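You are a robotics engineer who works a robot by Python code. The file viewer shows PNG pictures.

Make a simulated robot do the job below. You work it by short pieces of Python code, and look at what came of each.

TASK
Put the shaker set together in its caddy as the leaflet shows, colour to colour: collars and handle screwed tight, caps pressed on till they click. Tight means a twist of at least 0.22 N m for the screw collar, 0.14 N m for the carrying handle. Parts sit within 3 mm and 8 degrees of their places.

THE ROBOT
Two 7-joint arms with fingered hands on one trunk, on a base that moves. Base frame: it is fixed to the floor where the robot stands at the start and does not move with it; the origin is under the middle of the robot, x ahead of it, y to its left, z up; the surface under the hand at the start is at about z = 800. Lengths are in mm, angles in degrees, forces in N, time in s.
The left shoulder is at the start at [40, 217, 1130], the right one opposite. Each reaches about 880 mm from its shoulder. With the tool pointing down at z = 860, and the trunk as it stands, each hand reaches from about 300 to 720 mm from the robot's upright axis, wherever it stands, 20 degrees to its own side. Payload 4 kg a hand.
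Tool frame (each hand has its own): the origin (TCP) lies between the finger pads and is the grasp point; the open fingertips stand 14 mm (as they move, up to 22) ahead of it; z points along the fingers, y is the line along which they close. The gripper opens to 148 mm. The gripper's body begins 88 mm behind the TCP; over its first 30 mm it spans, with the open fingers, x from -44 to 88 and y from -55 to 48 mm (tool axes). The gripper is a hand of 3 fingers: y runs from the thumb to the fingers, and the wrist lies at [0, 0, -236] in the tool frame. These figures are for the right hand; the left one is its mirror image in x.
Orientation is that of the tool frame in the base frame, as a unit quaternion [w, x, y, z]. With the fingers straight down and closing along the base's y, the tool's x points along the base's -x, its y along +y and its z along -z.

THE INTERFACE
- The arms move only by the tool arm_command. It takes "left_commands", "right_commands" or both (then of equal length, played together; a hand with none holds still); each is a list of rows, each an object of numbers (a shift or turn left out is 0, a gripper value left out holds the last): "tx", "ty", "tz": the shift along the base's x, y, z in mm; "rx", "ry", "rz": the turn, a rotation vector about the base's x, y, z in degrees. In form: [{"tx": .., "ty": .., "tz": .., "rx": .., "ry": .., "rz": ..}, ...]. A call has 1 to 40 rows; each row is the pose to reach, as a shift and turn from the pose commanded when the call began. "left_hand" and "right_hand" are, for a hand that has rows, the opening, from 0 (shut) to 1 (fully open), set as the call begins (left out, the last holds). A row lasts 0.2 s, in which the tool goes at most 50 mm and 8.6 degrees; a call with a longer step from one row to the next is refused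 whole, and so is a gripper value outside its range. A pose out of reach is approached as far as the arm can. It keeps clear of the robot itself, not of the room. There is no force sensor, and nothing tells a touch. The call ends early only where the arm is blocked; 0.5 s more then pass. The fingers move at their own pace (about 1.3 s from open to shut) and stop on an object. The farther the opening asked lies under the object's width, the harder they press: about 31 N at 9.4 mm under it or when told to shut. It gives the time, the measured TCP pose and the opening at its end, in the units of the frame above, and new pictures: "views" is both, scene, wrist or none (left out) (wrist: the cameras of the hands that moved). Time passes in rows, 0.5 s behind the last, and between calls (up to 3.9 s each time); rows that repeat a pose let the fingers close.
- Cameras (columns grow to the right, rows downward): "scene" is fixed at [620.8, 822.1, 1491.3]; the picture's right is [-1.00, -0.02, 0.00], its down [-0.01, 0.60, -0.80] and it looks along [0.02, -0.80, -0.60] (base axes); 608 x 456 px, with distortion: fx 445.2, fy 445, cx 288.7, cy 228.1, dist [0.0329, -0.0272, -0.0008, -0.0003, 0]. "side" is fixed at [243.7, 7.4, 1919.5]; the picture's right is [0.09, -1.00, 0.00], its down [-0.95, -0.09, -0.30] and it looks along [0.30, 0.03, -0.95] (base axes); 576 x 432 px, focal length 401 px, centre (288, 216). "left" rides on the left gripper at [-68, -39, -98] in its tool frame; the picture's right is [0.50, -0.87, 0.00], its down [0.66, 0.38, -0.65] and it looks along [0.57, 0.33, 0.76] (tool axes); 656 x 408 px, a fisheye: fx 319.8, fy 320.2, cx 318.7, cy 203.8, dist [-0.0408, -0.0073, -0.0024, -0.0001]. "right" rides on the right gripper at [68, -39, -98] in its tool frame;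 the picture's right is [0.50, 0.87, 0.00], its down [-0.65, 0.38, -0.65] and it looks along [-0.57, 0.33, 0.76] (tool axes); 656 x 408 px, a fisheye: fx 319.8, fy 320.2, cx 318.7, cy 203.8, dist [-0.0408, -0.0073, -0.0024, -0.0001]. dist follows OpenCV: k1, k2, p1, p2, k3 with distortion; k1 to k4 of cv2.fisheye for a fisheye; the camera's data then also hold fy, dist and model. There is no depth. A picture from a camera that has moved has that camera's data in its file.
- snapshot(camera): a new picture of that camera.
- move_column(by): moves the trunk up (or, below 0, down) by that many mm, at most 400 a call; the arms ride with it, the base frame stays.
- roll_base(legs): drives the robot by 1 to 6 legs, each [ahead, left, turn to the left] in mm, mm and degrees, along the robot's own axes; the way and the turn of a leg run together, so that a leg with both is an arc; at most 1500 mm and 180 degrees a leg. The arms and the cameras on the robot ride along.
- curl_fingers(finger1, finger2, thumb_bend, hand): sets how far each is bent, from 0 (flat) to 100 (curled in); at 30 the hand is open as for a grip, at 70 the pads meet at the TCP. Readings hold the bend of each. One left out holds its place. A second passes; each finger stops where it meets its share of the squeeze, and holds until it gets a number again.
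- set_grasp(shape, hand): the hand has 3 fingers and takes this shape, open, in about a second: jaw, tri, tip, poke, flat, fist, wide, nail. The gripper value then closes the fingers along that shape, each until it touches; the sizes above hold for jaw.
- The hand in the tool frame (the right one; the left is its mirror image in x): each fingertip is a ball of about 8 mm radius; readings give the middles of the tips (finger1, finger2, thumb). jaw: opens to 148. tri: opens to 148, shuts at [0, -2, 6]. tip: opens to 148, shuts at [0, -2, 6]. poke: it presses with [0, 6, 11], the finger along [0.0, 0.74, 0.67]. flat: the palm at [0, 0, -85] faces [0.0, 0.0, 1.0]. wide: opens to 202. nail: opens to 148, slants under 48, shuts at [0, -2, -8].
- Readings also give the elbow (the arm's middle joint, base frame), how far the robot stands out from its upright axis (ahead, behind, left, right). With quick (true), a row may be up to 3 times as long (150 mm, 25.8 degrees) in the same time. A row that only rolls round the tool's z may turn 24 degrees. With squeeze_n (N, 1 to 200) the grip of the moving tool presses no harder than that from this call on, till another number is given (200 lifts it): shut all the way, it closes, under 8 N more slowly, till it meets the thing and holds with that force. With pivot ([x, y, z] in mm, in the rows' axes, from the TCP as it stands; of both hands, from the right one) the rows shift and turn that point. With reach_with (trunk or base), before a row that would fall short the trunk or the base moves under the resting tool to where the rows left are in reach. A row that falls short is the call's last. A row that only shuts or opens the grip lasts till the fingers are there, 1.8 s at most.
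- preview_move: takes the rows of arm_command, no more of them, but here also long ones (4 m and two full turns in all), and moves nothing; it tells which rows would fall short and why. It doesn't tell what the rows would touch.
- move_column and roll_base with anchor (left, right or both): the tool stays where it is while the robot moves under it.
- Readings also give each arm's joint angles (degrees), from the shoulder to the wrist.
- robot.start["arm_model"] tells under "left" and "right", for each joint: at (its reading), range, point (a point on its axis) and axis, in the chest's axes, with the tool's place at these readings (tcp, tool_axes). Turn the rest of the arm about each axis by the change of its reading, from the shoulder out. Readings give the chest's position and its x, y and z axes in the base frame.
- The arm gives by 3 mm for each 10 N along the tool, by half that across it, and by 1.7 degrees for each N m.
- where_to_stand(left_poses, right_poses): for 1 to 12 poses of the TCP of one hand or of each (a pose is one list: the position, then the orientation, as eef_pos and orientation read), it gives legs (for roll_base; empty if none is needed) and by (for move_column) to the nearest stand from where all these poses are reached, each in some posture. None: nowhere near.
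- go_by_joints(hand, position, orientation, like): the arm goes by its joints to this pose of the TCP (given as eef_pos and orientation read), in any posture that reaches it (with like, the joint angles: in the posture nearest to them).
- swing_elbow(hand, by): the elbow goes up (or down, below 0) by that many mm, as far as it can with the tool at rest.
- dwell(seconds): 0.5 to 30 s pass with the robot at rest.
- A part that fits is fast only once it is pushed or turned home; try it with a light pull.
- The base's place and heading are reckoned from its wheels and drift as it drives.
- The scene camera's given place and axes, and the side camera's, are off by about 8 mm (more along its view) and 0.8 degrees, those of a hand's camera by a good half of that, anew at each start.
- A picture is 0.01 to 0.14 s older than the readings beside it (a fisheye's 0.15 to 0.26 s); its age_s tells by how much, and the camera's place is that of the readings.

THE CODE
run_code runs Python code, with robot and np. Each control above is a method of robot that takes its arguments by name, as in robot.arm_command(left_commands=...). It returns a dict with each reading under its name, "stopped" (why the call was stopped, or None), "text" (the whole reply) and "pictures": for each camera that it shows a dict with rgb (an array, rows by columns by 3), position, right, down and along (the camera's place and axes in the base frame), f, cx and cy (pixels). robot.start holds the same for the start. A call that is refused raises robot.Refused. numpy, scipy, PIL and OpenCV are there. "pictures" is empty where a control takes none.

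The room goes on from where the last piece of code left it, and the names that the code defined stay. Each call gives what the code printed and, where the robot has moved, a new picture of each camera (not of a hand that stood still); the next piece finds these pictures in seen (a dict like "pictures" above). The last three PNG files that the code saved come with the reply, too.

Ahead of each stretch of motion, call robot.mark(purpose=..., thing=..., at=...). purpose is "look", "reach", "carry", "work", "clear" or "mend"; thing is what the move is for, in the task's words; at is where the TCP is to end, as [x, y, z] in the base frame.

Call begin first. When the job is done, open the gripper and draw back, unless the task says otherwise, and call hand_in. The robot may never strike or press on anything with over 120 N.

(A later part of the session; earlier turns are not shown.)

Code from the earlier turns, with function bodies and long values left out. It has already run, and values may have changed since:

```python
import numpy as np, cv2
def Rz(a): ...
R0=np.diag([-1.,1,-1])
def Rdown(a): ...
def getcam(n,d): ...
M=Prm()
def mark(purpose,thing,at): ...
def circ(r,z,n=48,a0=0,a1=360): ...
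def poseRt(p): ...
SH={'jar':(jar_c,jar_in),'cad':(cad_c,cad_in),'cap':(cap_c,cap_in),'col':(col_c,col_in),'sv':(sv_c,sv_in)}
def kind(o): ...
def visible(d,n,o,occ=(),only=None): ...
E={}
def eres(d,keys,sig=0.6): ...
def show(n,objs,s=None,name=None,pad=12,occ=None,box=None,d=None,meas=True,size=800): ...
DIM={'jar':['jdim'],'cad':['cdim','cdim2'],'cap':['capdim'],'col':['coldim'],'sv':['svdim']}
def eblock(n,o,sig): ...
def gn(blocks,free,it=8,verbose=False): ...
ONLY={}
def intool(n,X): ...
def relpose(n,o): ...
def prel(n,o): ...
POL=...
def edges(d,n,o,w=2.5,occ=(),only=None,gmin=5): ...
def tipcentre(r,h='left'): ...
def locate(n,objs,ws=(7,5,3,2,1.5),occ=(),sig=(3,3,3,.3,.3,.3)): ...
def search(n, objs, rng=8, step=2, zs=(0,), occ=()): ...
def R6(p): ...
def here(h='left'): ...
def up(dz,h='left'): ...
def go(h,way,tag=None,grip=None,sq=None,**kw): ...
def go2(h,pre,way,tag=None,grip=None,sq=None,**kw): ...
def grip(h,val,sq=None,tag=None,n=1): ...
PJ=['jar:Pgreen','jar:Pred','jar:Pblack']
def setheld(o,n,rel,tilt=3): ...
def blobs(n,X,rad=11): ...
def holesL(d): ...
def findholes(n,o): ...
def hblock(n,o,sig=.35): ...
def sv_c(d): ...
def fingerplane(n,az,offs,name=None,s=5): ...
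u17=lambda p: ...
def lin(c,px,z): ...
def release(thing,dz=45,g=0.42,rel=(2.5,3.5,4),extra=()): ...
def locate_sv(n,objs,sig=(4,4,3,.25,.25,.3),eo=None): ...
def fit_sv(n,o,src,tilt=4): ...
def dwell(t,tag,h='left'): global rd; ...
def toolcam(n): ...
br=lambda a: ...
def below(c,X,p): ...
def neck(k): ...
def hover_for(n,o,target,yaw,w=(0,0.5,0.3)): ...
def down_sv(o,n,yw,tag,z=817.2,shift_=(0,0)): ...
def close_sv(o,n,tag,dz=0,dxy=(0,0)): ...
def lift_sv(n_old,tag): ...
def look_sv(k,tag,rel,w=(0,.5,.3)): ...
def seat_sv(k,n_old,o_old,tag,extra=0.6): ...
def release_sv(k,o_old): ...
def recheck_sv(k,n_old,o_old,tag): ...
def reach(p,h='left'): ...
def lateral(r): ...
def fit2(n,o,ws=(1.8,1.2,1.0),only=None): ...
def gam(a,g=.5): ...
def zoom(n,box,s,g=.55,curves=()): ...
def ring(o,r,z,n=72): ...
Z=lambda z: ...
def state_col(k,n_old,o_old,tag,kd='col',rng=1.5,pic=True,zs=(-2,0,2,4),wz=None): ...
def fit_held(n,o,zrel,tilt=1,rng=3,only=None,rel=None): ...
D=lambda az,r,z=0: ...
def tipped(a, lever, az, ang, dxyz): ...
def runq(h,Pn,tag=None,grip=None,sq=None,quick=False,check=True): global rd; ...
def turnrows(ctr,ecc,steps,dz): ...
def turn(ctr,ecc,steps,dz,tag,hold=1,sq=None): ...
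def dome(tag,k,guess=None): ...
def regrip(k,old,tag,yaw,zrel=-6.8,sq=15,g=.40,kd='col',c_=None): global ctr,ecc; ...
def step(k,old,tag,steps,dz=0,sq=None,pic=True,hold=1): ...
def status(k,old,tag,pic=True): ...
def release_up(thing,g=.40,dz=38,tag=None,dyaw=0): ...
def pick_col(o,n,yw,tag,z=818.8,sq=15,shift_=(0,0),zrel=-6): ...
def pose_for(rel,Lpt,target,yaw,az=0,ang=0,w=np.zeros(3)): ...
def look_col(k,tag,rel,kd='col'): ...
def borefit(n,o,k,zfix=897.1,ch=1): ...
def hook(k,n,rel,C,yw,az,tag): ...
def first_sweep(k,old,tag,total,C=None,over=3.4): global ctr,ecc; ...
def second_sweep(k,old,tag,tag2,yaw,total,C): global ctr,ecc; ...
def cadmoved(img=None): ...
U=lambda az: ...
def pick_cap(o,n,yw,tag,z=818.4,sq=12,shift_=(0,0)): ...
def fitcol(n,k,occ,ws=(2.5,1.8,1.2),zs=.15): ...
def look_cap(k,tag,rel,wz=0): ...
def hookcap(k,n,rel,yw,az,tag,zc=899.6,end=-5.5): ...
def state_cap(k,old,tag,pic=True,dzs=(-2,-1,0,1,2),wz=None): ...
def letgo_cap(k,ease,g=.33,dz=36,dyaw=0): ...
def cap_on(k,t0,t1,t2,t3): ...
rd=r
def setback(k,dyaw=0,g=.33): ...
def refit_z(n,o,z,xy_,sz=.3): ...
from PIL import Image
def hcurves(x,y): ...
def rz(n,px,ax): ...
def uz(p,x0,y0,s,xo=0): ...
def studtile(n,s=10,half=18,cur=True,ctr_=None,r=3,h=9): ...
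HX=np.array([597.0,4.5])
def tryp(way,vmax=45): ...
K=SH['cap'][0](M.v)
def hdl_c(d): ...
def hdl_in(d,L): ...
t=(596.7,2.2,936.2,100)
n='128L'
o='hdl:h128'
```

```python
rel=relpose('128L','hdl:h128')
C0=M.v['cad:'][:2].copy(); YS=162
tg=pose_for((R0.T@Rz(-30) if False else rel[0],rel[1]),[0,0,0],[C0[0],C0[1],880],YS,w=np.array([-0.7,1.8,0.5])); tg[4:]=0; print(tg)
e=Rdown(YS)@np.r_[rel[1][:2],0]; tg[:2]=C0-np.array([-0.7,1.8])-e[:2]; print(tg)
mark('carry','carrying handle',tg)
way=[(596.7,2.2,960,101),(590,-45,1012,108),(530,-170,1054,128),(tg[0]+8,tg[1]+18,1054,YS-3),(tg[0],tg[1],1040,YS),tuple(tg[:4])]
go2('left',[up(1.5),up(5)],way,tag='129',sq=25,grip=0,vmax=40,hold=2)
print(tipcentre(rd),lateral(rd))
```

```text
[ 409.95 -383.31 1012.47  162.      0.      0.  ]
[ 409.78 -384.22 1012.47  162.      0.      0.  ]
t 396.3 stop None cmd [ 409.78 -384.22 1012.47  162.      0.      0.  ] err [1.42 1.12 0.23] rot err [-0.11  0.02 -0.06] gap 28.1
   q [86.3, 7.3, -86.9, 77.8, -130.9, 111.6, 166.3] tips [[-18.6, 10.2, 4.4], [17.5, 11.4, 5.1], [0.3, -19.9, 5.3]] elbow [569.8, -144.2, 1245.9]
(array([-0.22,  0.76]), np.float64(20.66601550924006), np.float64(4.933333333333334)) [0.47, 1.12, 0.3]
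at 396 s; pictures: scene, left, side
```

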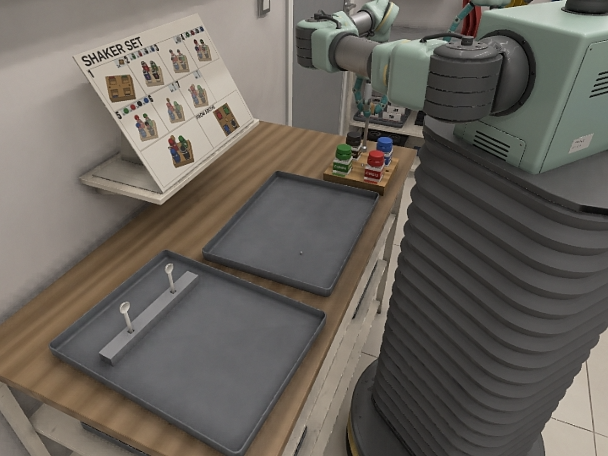

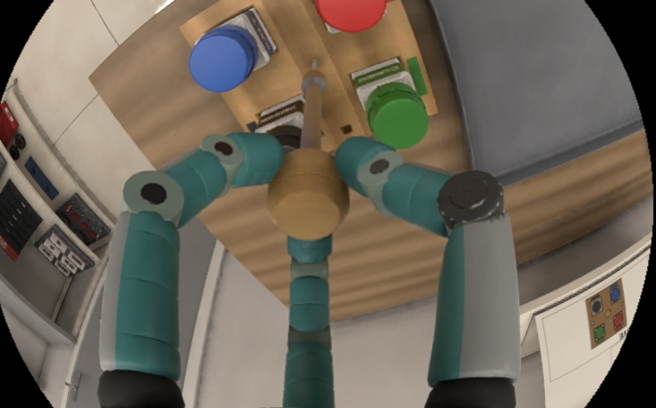

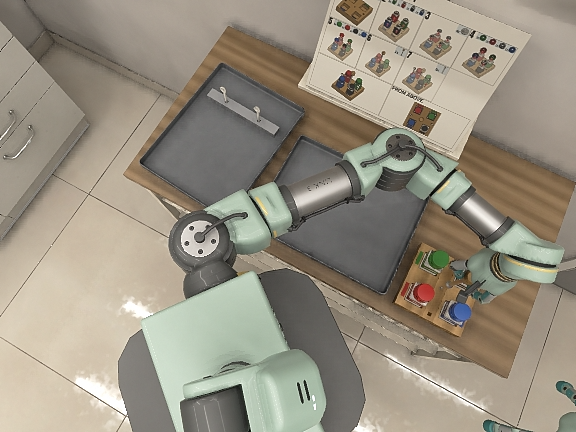

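```python
def look_hdl(tag,old,pic=True,zs=(-2,0,2),sig=(3,3,3,.25,.25,.4),w0=None):
    n=tag+'L'; o='hdl:h'+tag; rel=relpose(old+'L','hdl:h'+old)
    M.v['w'+n][:]=np.r_[-0.7,1.8,0.5,0,0,0] if w0 is None else w0
    setheld(o,n,rel,2); mu=M.v[o].copy(); M.prior[o]=(mu,np.array([3,3,1.5,.01,2,2]))
    for w in (3,2,1.2):
        E[n,o]=edges(M.v,n,o,w,gmin=1.5); gn([eblock(n,o,.8)],[o],10)
    prel(n,o); rel=relpose(n,o)
    for j in PJ: ONLY[n,j]=['sh','l1','l2']
    CP=['cap:P'+k for k in('green','red','black','blue')]
    oc=[o]+[q for q in M.v if q[:5] in('col:P','cap:P')]
    search(n,PJ+['cad:'],3,1,zs=zs,occ=PJ+oc); setheld(o,n,rel,2)
    locate(n,PJ+['cad:'],ws=(3,2,1.5),occ=oc,sig=sig); setheld(o,n,rel,2)
    print('foot - stud base',(M.v[o][:3]-M.v['cad:'][:3]).round(2),'tilt',M.v[o][4:].round(2))
    if pic: show(n,PJ+CP+['cad:',o],box=(160,0,460,250),s=4,name='a.png')
    return rel
rel=look_hdl('129','128')
n='129L'; C3=M.v['cad:'][:3]
cs=[(circ(3,0,12)[0]+C3,(255,0,0)),(circ(2.2,8,12)[0]+C3,(0,0,255)),(ring('hdl:h129',9.03,0,24),(0,255,0)),(ring('hdl:h129',9.03,13.9,24),(255,255,0))]
Image.fromarray(np.hstack([zoom(n,(290,50,340,110),14,.7,cs),zoom(n,(290,50,340,110),14,.7)])).save('h1.png')
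```

```text
in tool [  0.65  -0.17 132.15] axis [-0.39  0.21 -0.  ] yaw -30.0
w129L [-0.1   2.33 -0.44 -0.14 -0.07 -0.  ] [0.6  0.57 0.39 0.18 0.18 0.09]
foot - stud base [ 1.15 -0.63 47.67] tilt [-0.06 -0.5 ]
at 396 s; pictures: a.png, h1.png
```

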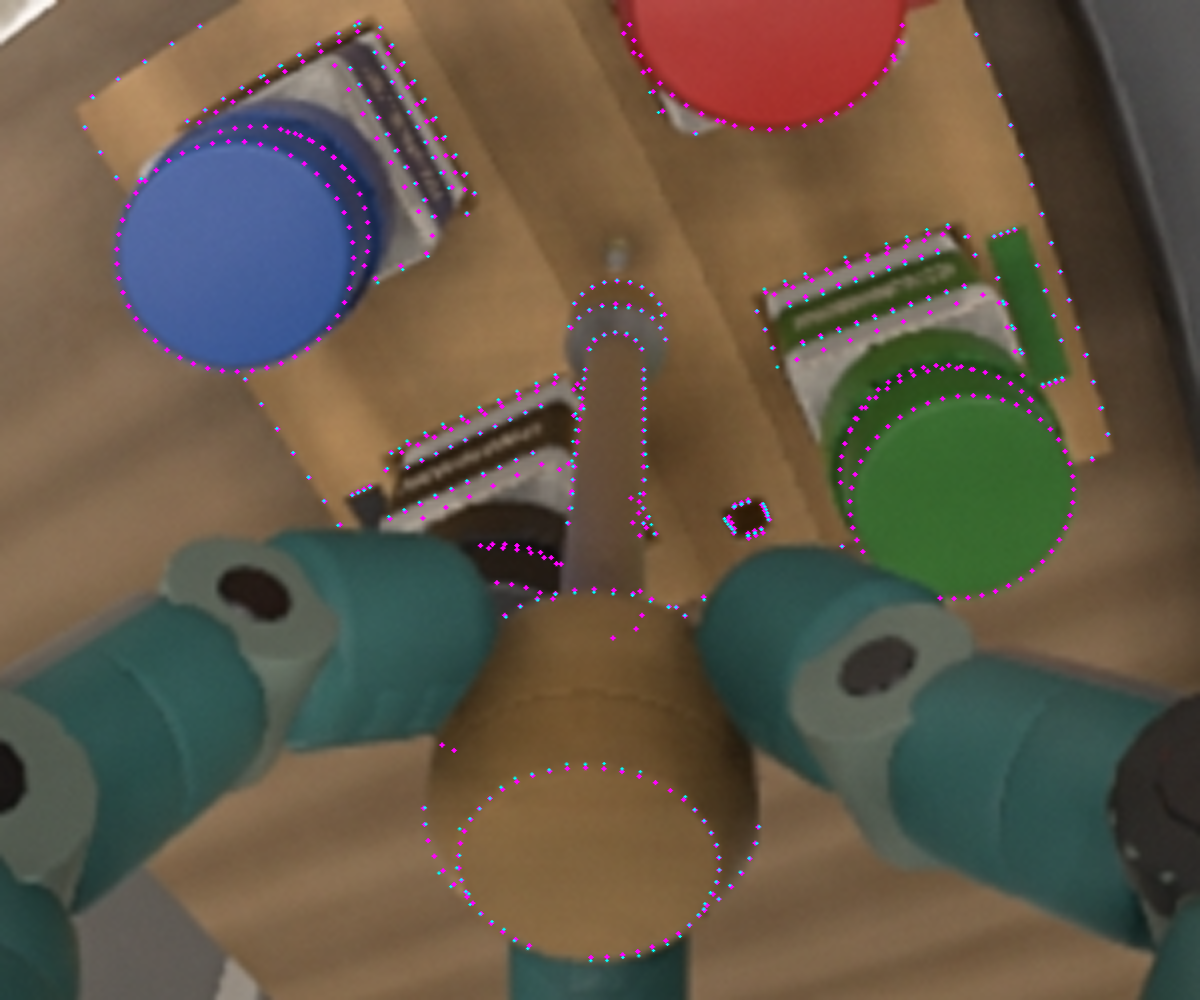

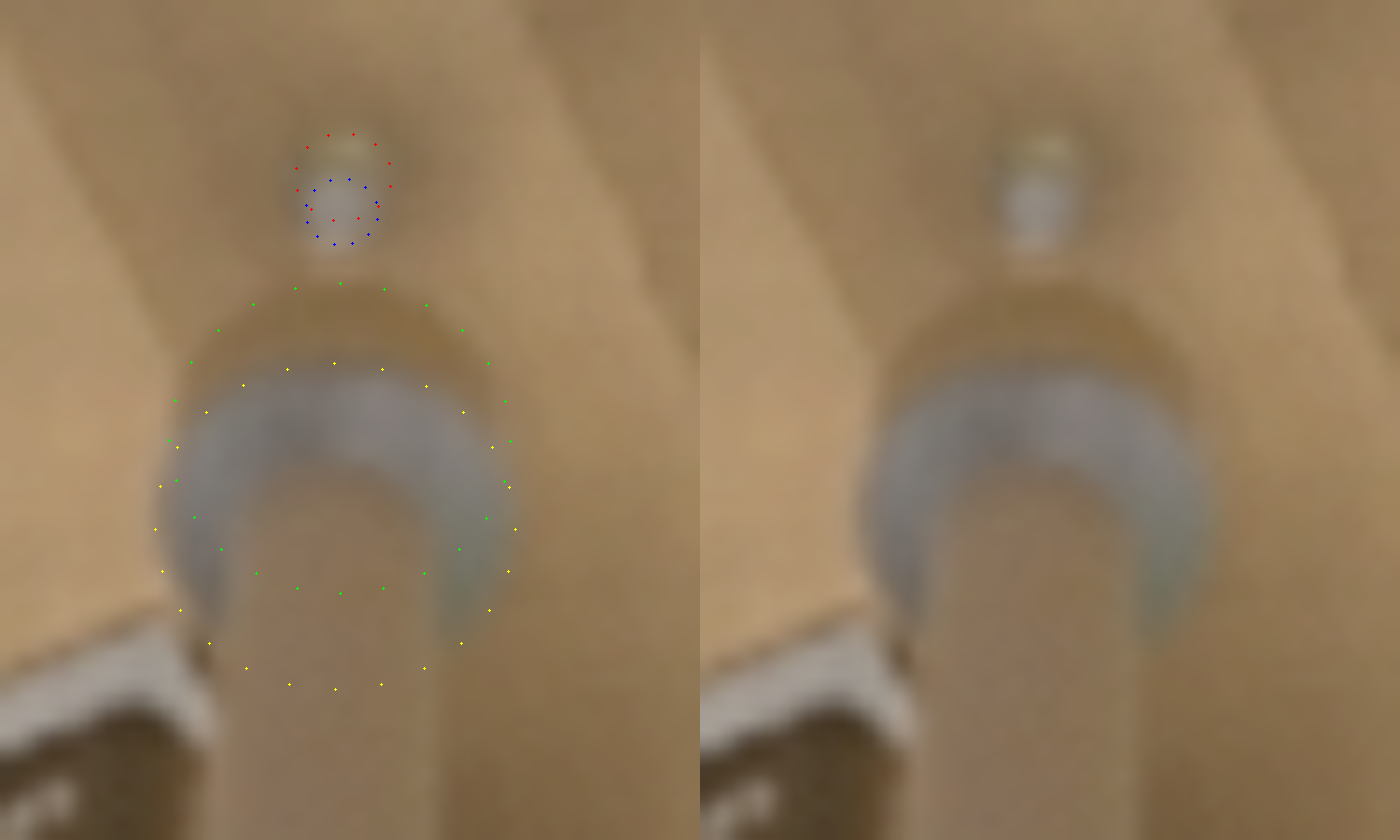

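```python
d=M.v['hdl:h129'][:3]-M.v['cad:'][:3]; a=here(); t=a.copy(); t[:2]-=d[:2]; t[2]-=d[2]-10.5
mark('carry','carrying handle',t)
m=t.copy(); m[2]+=18
go('left',[m,t],tag='130',vmax=14,hold=2)
rel=look_hdl('130','129',w0=M.v['w129L'])
```

```text
t 397.6 stop None cmd [ 408.63 -383.59  975.31  162.      0.      0.  ] err [2.27 1.69 0.59] rot err [-0.11  0.02 -0.06] gap 28.1
   q [82.5, 7.1, -87.8, 77.3, -132.7, 108.6, 167.5] tips [[-18.6, 10.2, 4.4], [17.5, 11.4, 5.1], [0.3, -19.9, 5.3]] elbow [568.1, -143.6, 1221.8]
in tool [  0.43  -0.45 131.7 ] axis [-0.41  0.28 -0.  ] yaw -30.0
w130L [ 0.59  3.28  0.71 -0.16 -0.16 -0.02] [0.5  0.46 0.33 0.18 0.19 0.09]
foot - stud base [ 0.78  1.23 12.1 ] tilt [-0.03 -0.63]
at 398 s; pictures: scene, left, side, a.png
```

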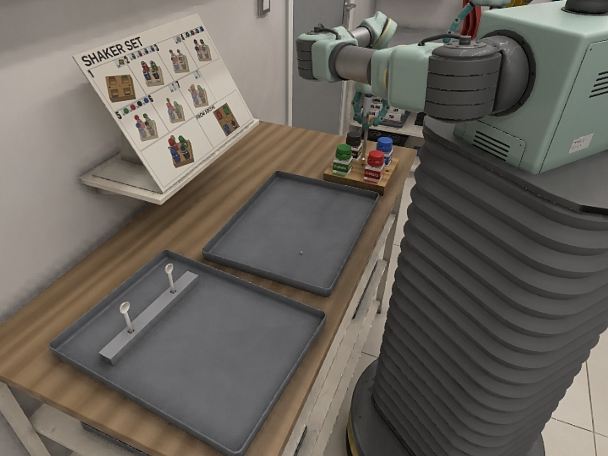

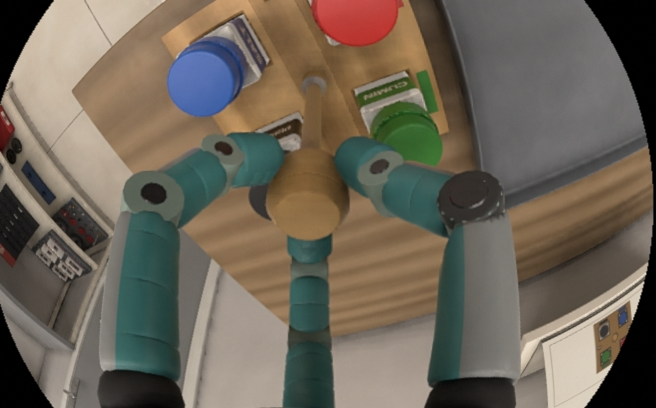

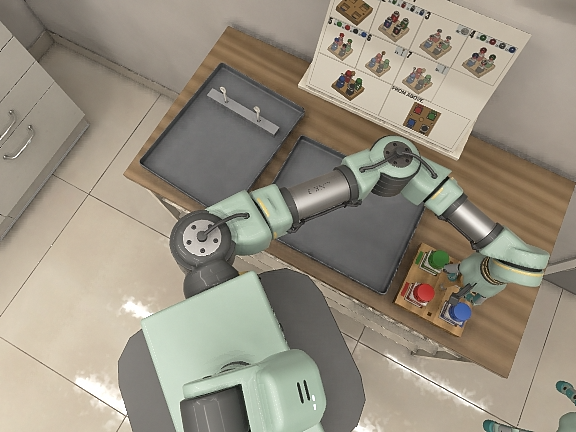

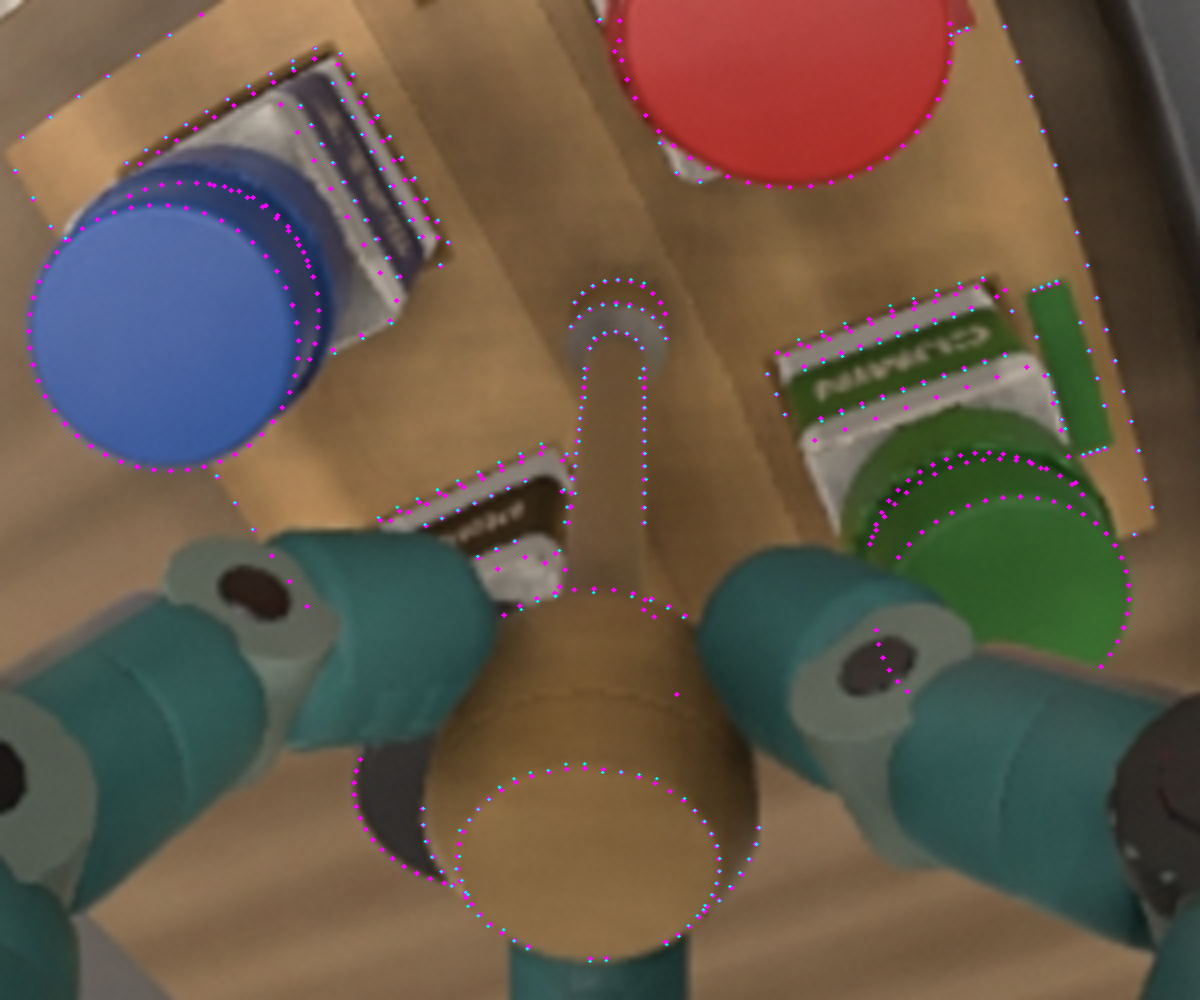

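```python
a=here(); m=a.copy(); m[:2]-=[0.85,1.0]; m[2]-=1.5
t=m.copy(); t[2]=a[2]-10.3
mark('carry','carrying handle',t)
runq('left',[m,m+Z(-2),m+Z(-4.5),m+Z(-7),t,t,t],'131')
rel=look_hdl('131','130',w0=M.v['w130L'],zs=(-1,0,1,2,3,4,5,6),sig=(3,3,8,.25,.25,.4)); print(tipcentre(rd))
```

```text
t 399.1 stop None cmd [ 407.78 -384.59  965.01  162.      0.      0.  ] err [2.92 3.19 3.49] rot err [ 0.    0.   -0.06] gap 28.2
   q [81.7, 6.6, -88.0, 76.1, -132.9, 107.9, 167.3] tips [[-18.6, 10.2, 4.4], [17.4, 9.6, 4.2], [0.3, -19.9, 5.3]] elbow [562.4, -144.9, 1215.7]
in tool [  0.53  -0.07 131.33] axis [-0.32  0.01 -0.  ] yaw -30.0
w131L [ 0.69  3.5   3.08 -0.15 -0.17  0.01] [0.48 0.43 0.32 0.18 0.18 0.09]
foot - stud base [0.02 0.11 4.54] tilt [-0.24 -0.47]
(array([-0.76,  0.42]), np.float64(20.346915073803267), np.float64(4.633333333333334))
at 399 s; pictures: scene, left, side, a.png
```

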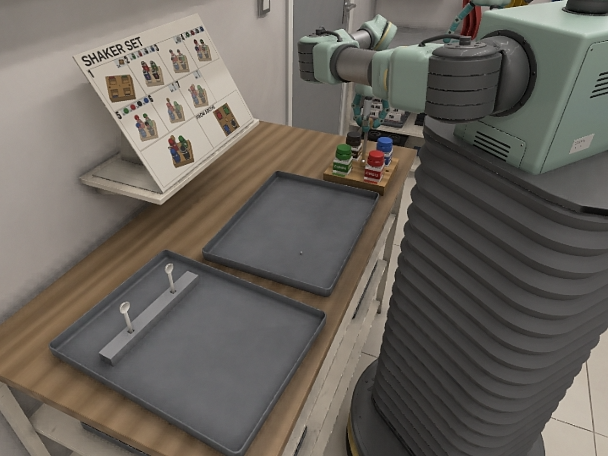

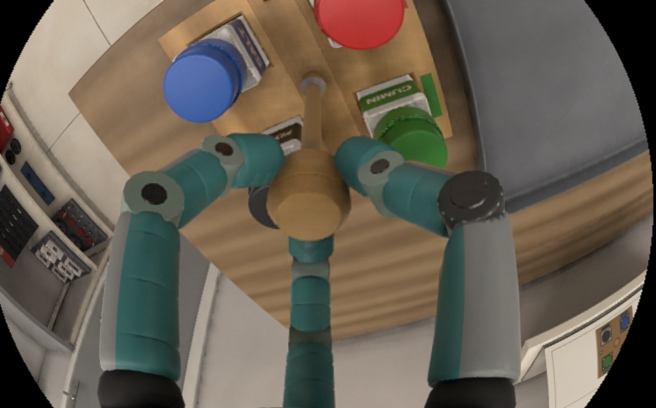

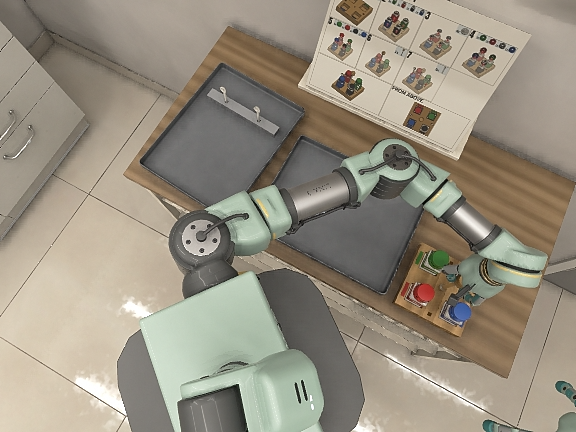

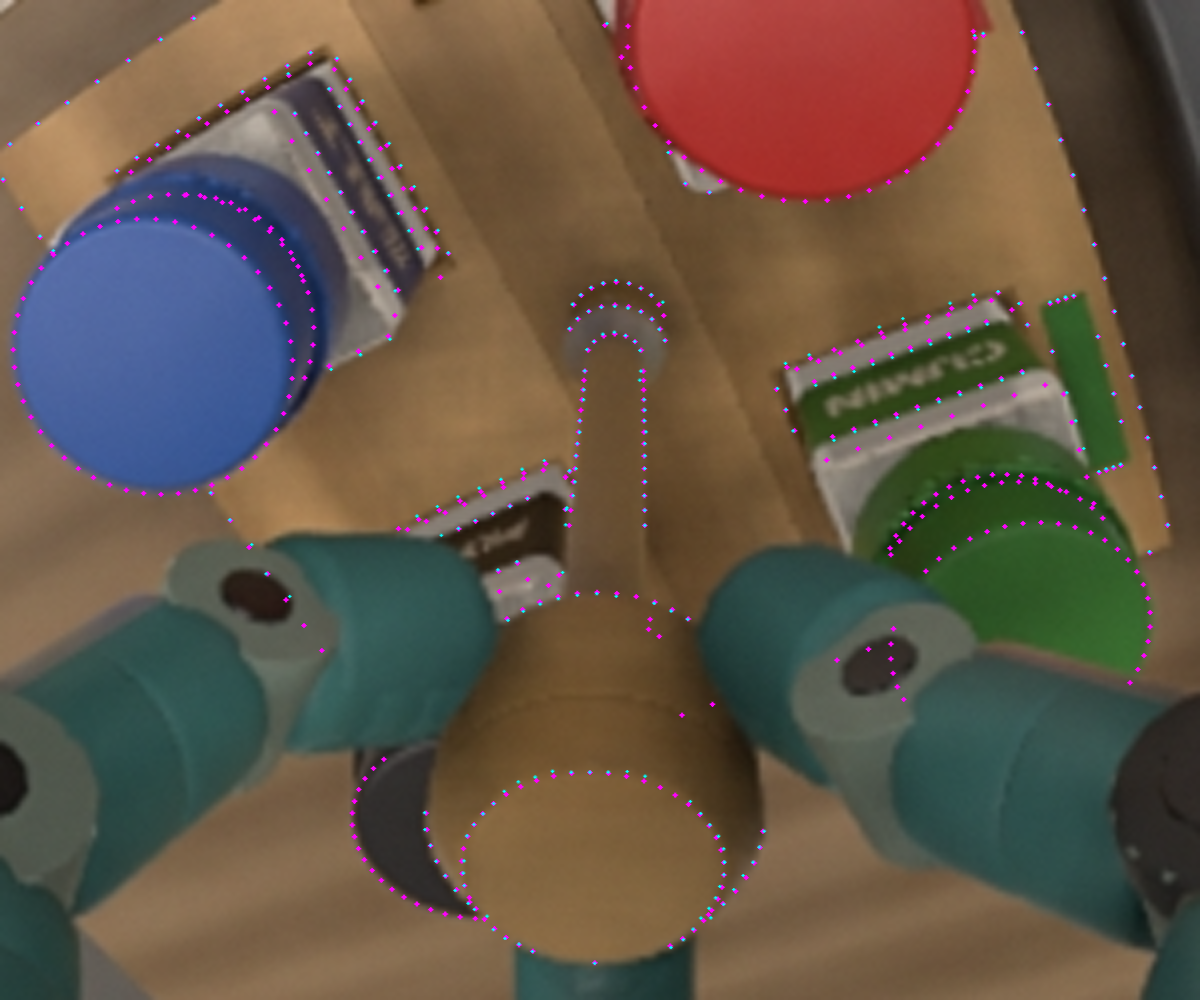

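```python
a=here(); ecc=np.array([-0.1,0.2]); e=Rdown(a[3])@np.r_[ecc,0]; ctr=a[:2]+e[:2]+[0.9,-0.5]
total=240; m=int(np.ceil(total/21+1.4)); w=np.ones(m); w[0]=w[-1]=.3; w[1]=w[-2]=.75; steps=w/w.sum()*total
rows=turnrows(ctr,ecc,steps,-1.5); rows+= [rows[-1]]
mark('work','carrying handle',rows[-1]); runq('left',rows,'132')
rel=look_hdl('132','131',w0=M.v['w131L']*[1,1,1,0,0,0],zs=(-2,-1,0,1,2),sig=(3,3,8,.25,.25,1)); print(tipcentre(rd),lateral(rd))
```

```text
t 402.3 stop None cmd [ 408.31 -385.2   963.51  -78.      0.      0.  ] err [0.59 1.3  4.89] rot err [0.16 0.02 0.02] gap 28.7
   q [95.5, 4.0, -111.8, 75.5, -103.2, 84.0, -63.2] tips [[-18.6, 10.2, 4.4], [17.8, 10.8, 5.4], [0.3, -19.9, 5.3]] elbow [555.7, -156.0, 1289.1]
in tool [  0.34   0.51 131.22] axis [-0.05 -0.07 -0.  ] yaw -30.0
w132L [-0.15  2.41  4.23  0.04 -0.14  0.59] [0.37 0.48 0.34 0.19 0.15 0.09]
foot - stud base [-0.47 -0.62  4.3 ] tilt [ 0.1 -0.2]
(array([-0.24,  0.75]), np.float64(20.65219009932405), np.float64(5.033333333333334)) [0.47, 0.45, 0.3]
at 402 s; pictures: scene, left, side, a.png
```

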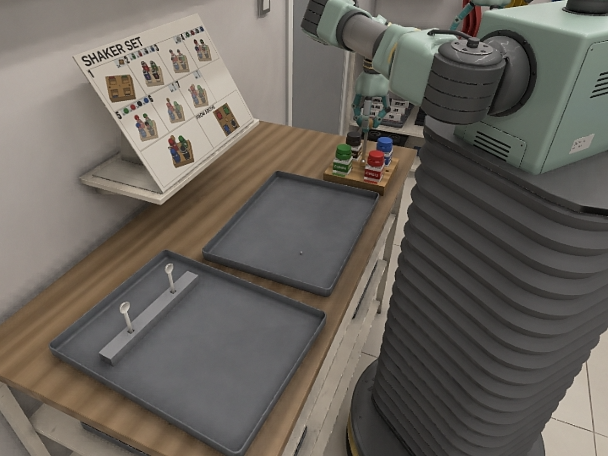

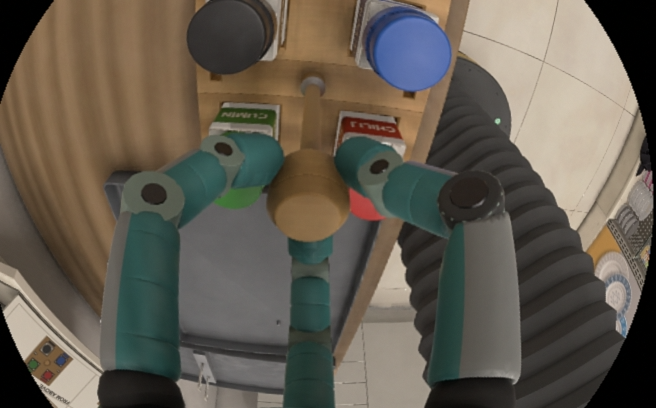

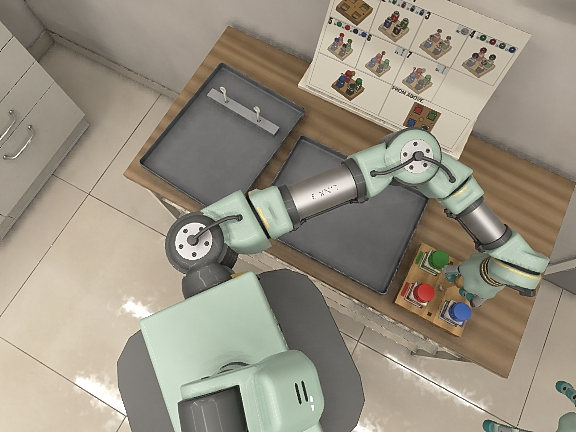

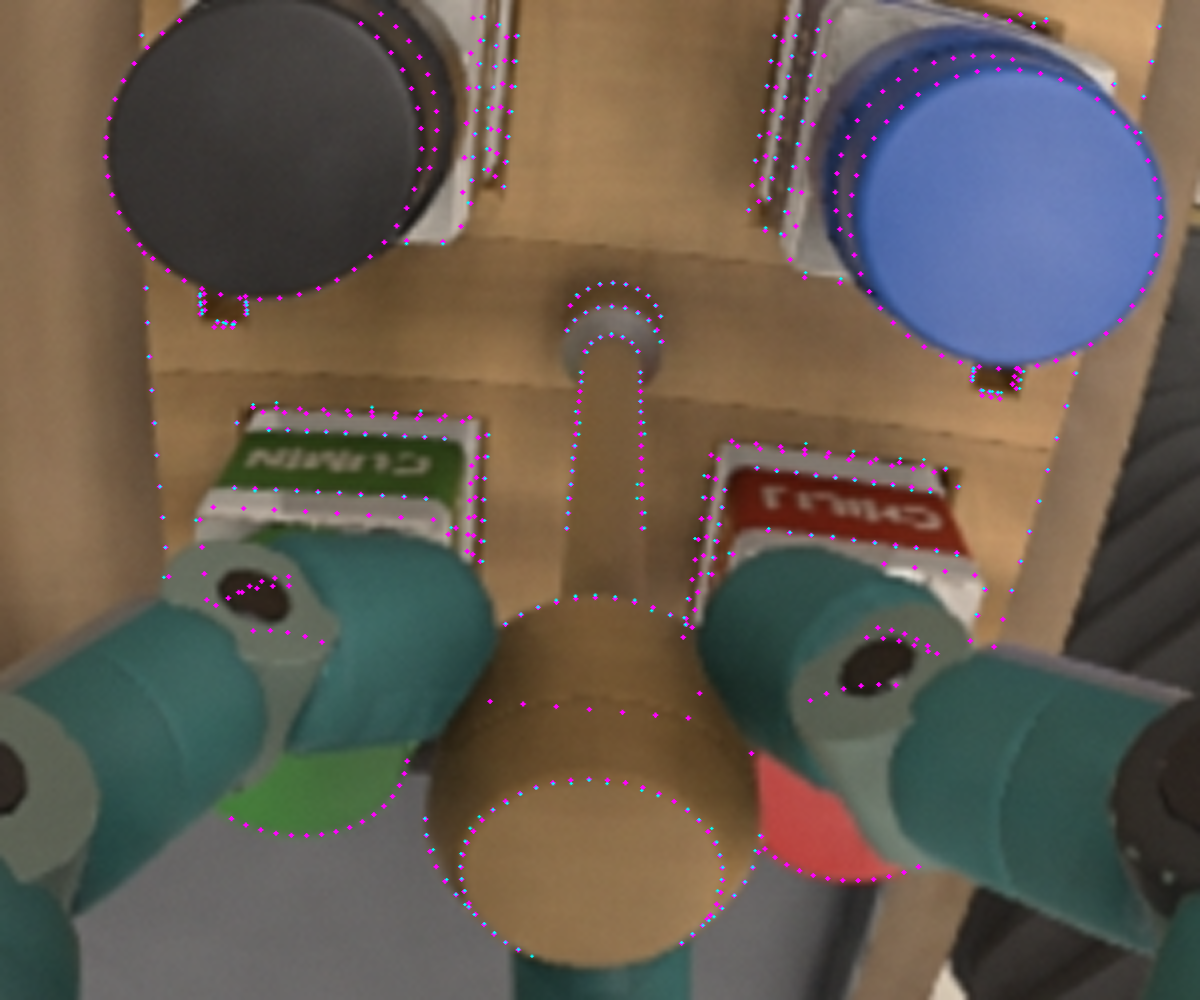

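```python
print(rd["left joints allow a turn about the tool's z of"], rd['chest position'])
a=here(); ecc=np.array([0.25,0.4]); e=Rdown(a[3])@np.r_[ecc,0]; ctr=a[:2]+e[:2]+[0.6,0.6]
steps=[7,16,21,21,16,7]
rows=turnrows(ctr,ecc,steps,-0.5); rows+= [rows[-1]]*2
runq('left',rows,'133')
rel=look_hdl('133','132',w0=M.v['w132L']*[1,1,1,0,0,0],zs=(-2,-1,0,1,2),sig=(3,3,8,.25,.25,1)); print(tipcentre(rd),lateral(rd))
```

```text
[100.0, -260.0] [166.9, 87.2, 1267.0]
t 404.1 stop None cmd [ 408.91 -383.94  963.01 -166.      0.      0.  ] err [0.29 2.14 4.79] rot err [-0.13  0.1   0.14] gap 28.7
   q [97.8, 3.3, -115.8, 76.1, -98.2, 79.8, -149.9] tips [[-18.6, 10.2, 4.4], [17.8, 10.8, 5.4], [0.3, -19.9, 5.3]] elbow [548.0, -159.2, 1304.4]
in tool [  0.5    0.59 131.21] axis [-0.34 -0.22 -0.  ] yaw -30.0
w133L [-0.4   2.56  3.61 -0.11 -0.11  0.83] [0.45 0.37 0.35 0.15 0.19 0.09]
foot - stud base [ 0.03 -0.44  3.19] tilt [-0.23 -0.49]
(array([-0.24,  0.75]), np.float64(20.65219009932405), np.float64(5.033333333333334)) [0.47, 0.45, 0.3]
at 404 s; pictures: scene, left, side, a.png
```

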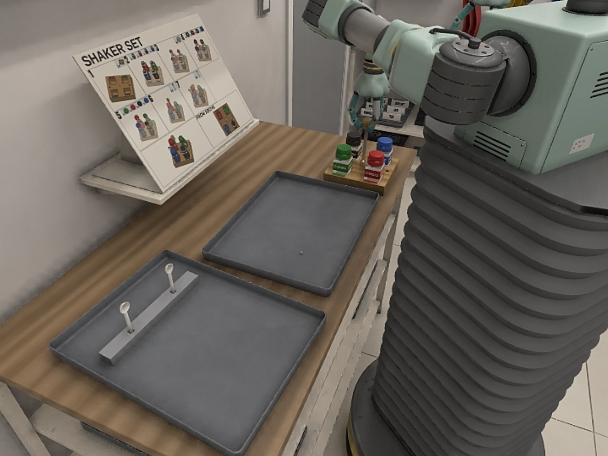

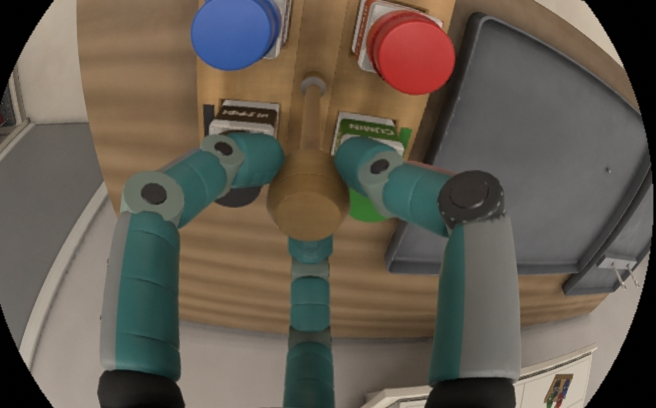

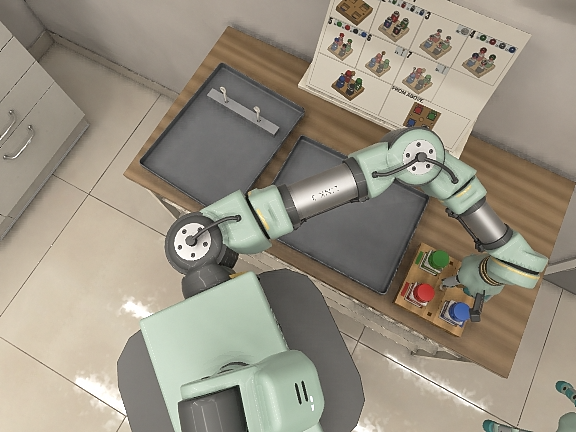

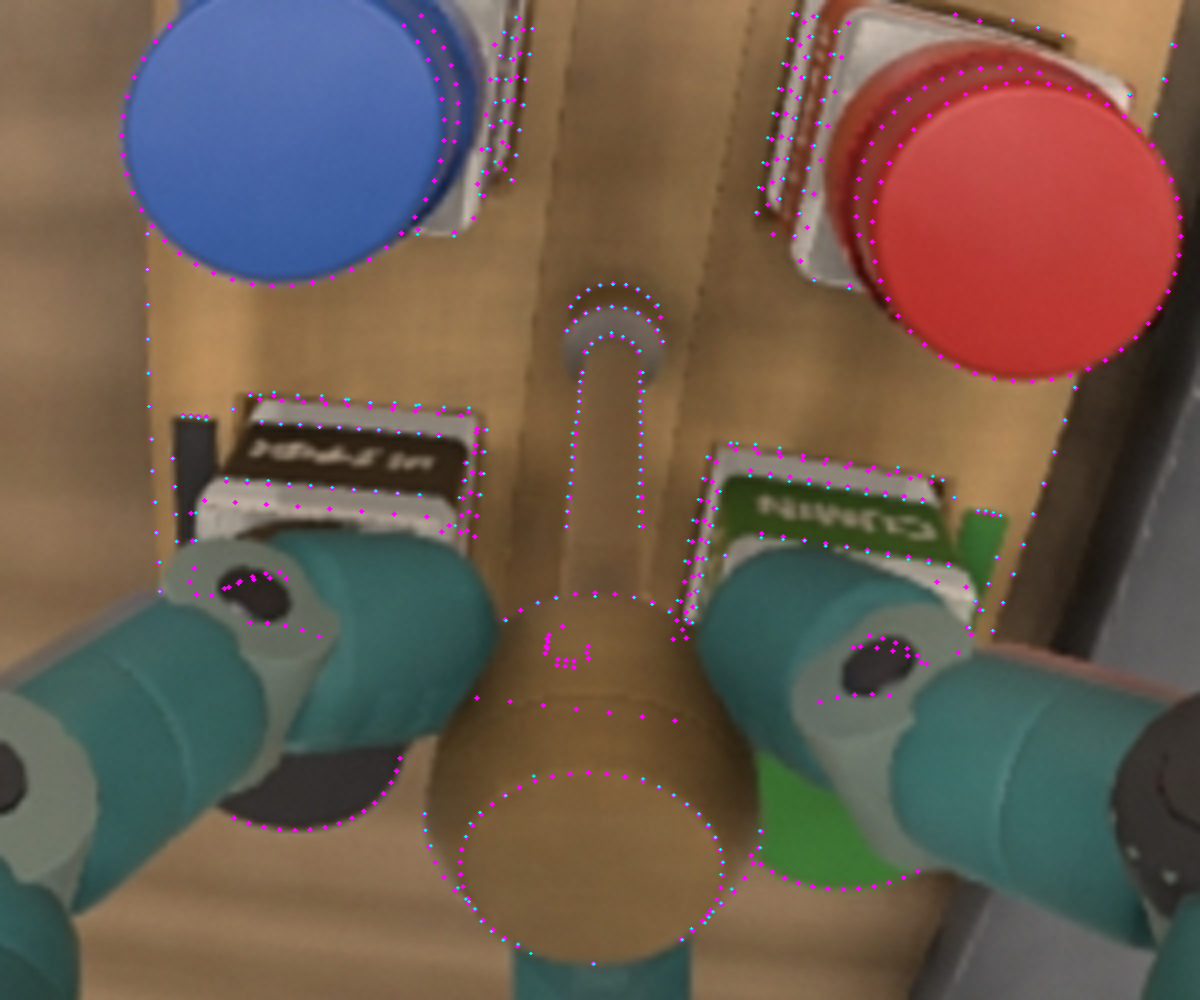

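```python
def regrip_h(tag,yaw,cxy,z,g=.30,sq=25):
    a=here(); t=np.r_[cxy,z]
    b=a.copy(); b[2]+=(t[2]-a[2])*.7; rows=[b,np.r_[(a[:2]+t[:2])/2,t[2],a[3],0,0]]
    d=yaw-a[3]; m=int(np.ceil(d/23+1.2)); w=np.ones(m); w[0]=w[-1]=.4; f=np.cumsum(w)/w.sum()
    for i,q in enumerate(f): rows.append(np.r_[t[:2] if i else (rows[1][:2]+t[:2])/2,t[2],a[3]+d*q,0,0])
    runq('left',rows,grip=g)
    grip('left',0,sq,tag,n=2)
a=here(); mark('work','carrying handle',a)
regrip_h('134',160,(408.9,-384.6),967.0)
rel=look_hdl('134','129',w0=np.r_[0.3,3,0.5,0,0,0],zs=(-2,-1,0,1,2),sig=(3,3,8,.25,.25,1)); print(tipcentre(rd),lateral(rd))
```

```text
t 408.3 stop None cmd [ 408.9 -384.6  967.   160.     0.     0. ] err [0.4 2.5 1.4] rot err [ 0.11 -0.02  0.19] gap 44.7
   q [82.9, 6.7, -90.0, 76.2, -130.4, 105.9, 166.7] tips [[-25.8, 14.9, 6.7], [26.8, 15.7, 5.5], [0.1, -30.5, 6.0]] elbow [566.6, -145.5, 1226.3]
t 409.8 stop None cmd [ 408.9 -384.6  967.   160.     0.     0. ] err [2.  1.9 0.6] rot err [-0.02 -0.11  0.19] gap 28.9
   q [82.9, 6.7, -90.1, 76.2, -130.4, 105.8, 166.7] tips [[-17.0, 11.9, 5.1], [18.1, 9.8, 6.1], [-0.9, -21.1, 4.9]] elbow [566.6, -145.5, 1226.3]
in tool [ -0.52   0.07 130.56] axis [-0.36 -0.41 -0.  ] yaw -30.0
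w134L [ 0.36  3.05 -0.38 -0.04 -0.22  0.21] [0.47 0.43 0.32 0.18 0.18 0.09]
foot - stud base [-0.1   0.1   3.85] tilt [-0.55 -0.41]
(array([-0.12, -0.29]), np.float64(20.82441359822982), np.float64(5.366666666666667)) [-1.81, -0.56, -0.9]
at 410 s; pictures: scene, left, side, a.png
```

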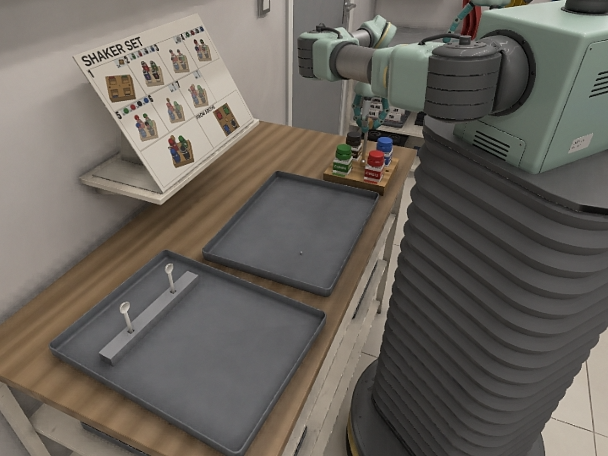

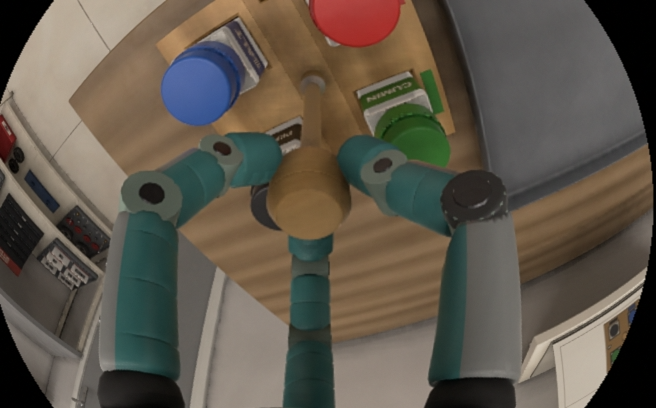

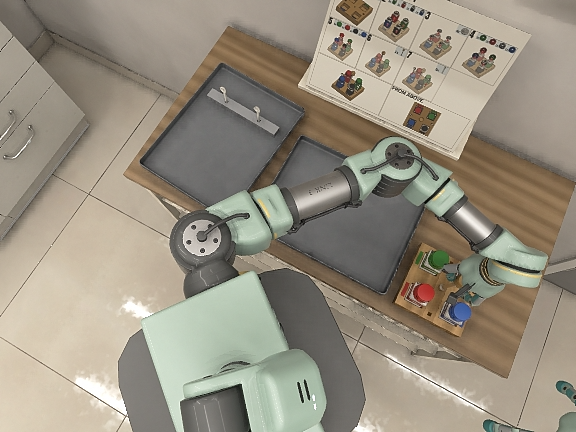

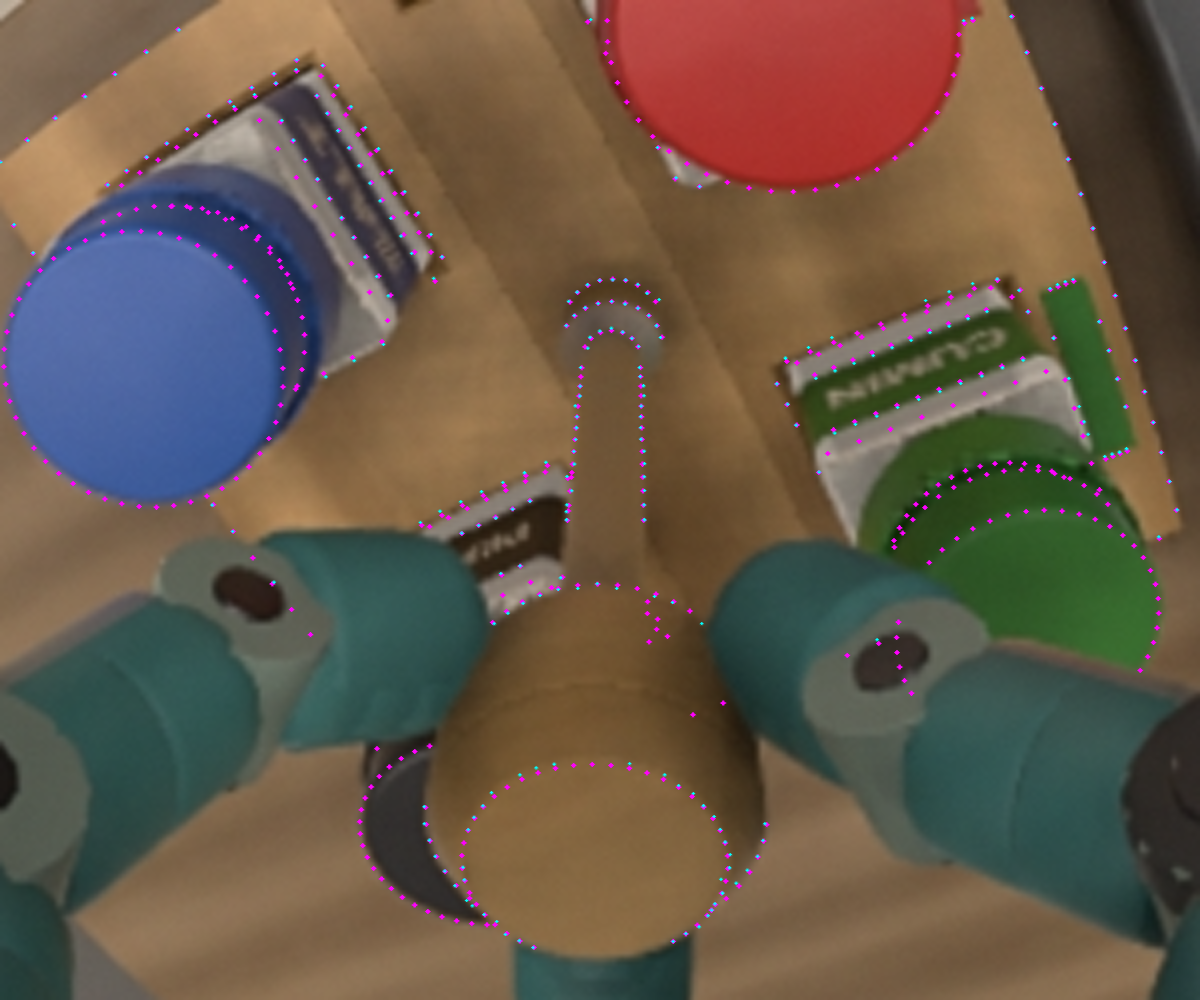

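```python
def sweep_h(tag,old,total,dz0,dz,ctr_,ecc_,sq=None,hold=2):
    m=int(np.ceil(total/21+1.4)); w=np.ones(m); w[0]=w[-1]=.3; w[1]=w[-2]=.75; steps=w/w.sum()*total
    rows=np.array(turnrows(np.array(ctr_),np.array(ecc_),steps,dz)); rows[0,2]+=dz0*.6; rows[1:,2]+=dz0; rows=list(rows)+[rows[-1]]*hold
    runq('left',rows,tag,sq=sq,grip=0 if sq else None)
    rel=look_hdl(tag,old,w0=np.r_[0,2.6,2,0,0,0],zs=(-2,-1,0,1,2),sig=(3,3,8,.25,.25,2)); print(tipcentre(rd),lateral(rd)); print('TCP z read',rd['left_eef_pos'][2])
    return rel
rel=sweep_h('135','134',326,-1.8,-1.0,(408.9,-384.5),(-0.5,-0.3),sq=13)
```

```text
t 413.8 stop None cmd [ 409.46 -384.67  964.2  -166.      0.      0.  ] err [0.94 1.07 3.  ] rot err [ 0.27 -0.31  0.25] gap 29.6
   q [97.9, 2.9, -116.4, 75.7, -97.8, 79.7, -150.0] tips [[-17.0, 11.9, 5.1], [18.1, 9.8, 6.1], [-0.9, -21.1, 4.9]] elbow [548.4, -157.6, 1305.4]
in tool [ -1.17  -0.21 130.04] axis [-0.07 -0.47 -0.  ] yaw -30.0
w135L [ 0.52  2.61  0.93  0.08 -0.2   1.1 ] [0.46 0.37 0.35 0.15 0.19 0.09]
foot - stud base [-0.11 -0.35  2.87] tilt [-0.36 -0.39]
(array([-0.12, -0.29]), np.float64(20.82441359822982), np.float64(5.366666666666667)) [-1.81, -0.56, -0.9]
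TCP z read 967.2
at 414 s; pictures: scene, left, side, a.png
```

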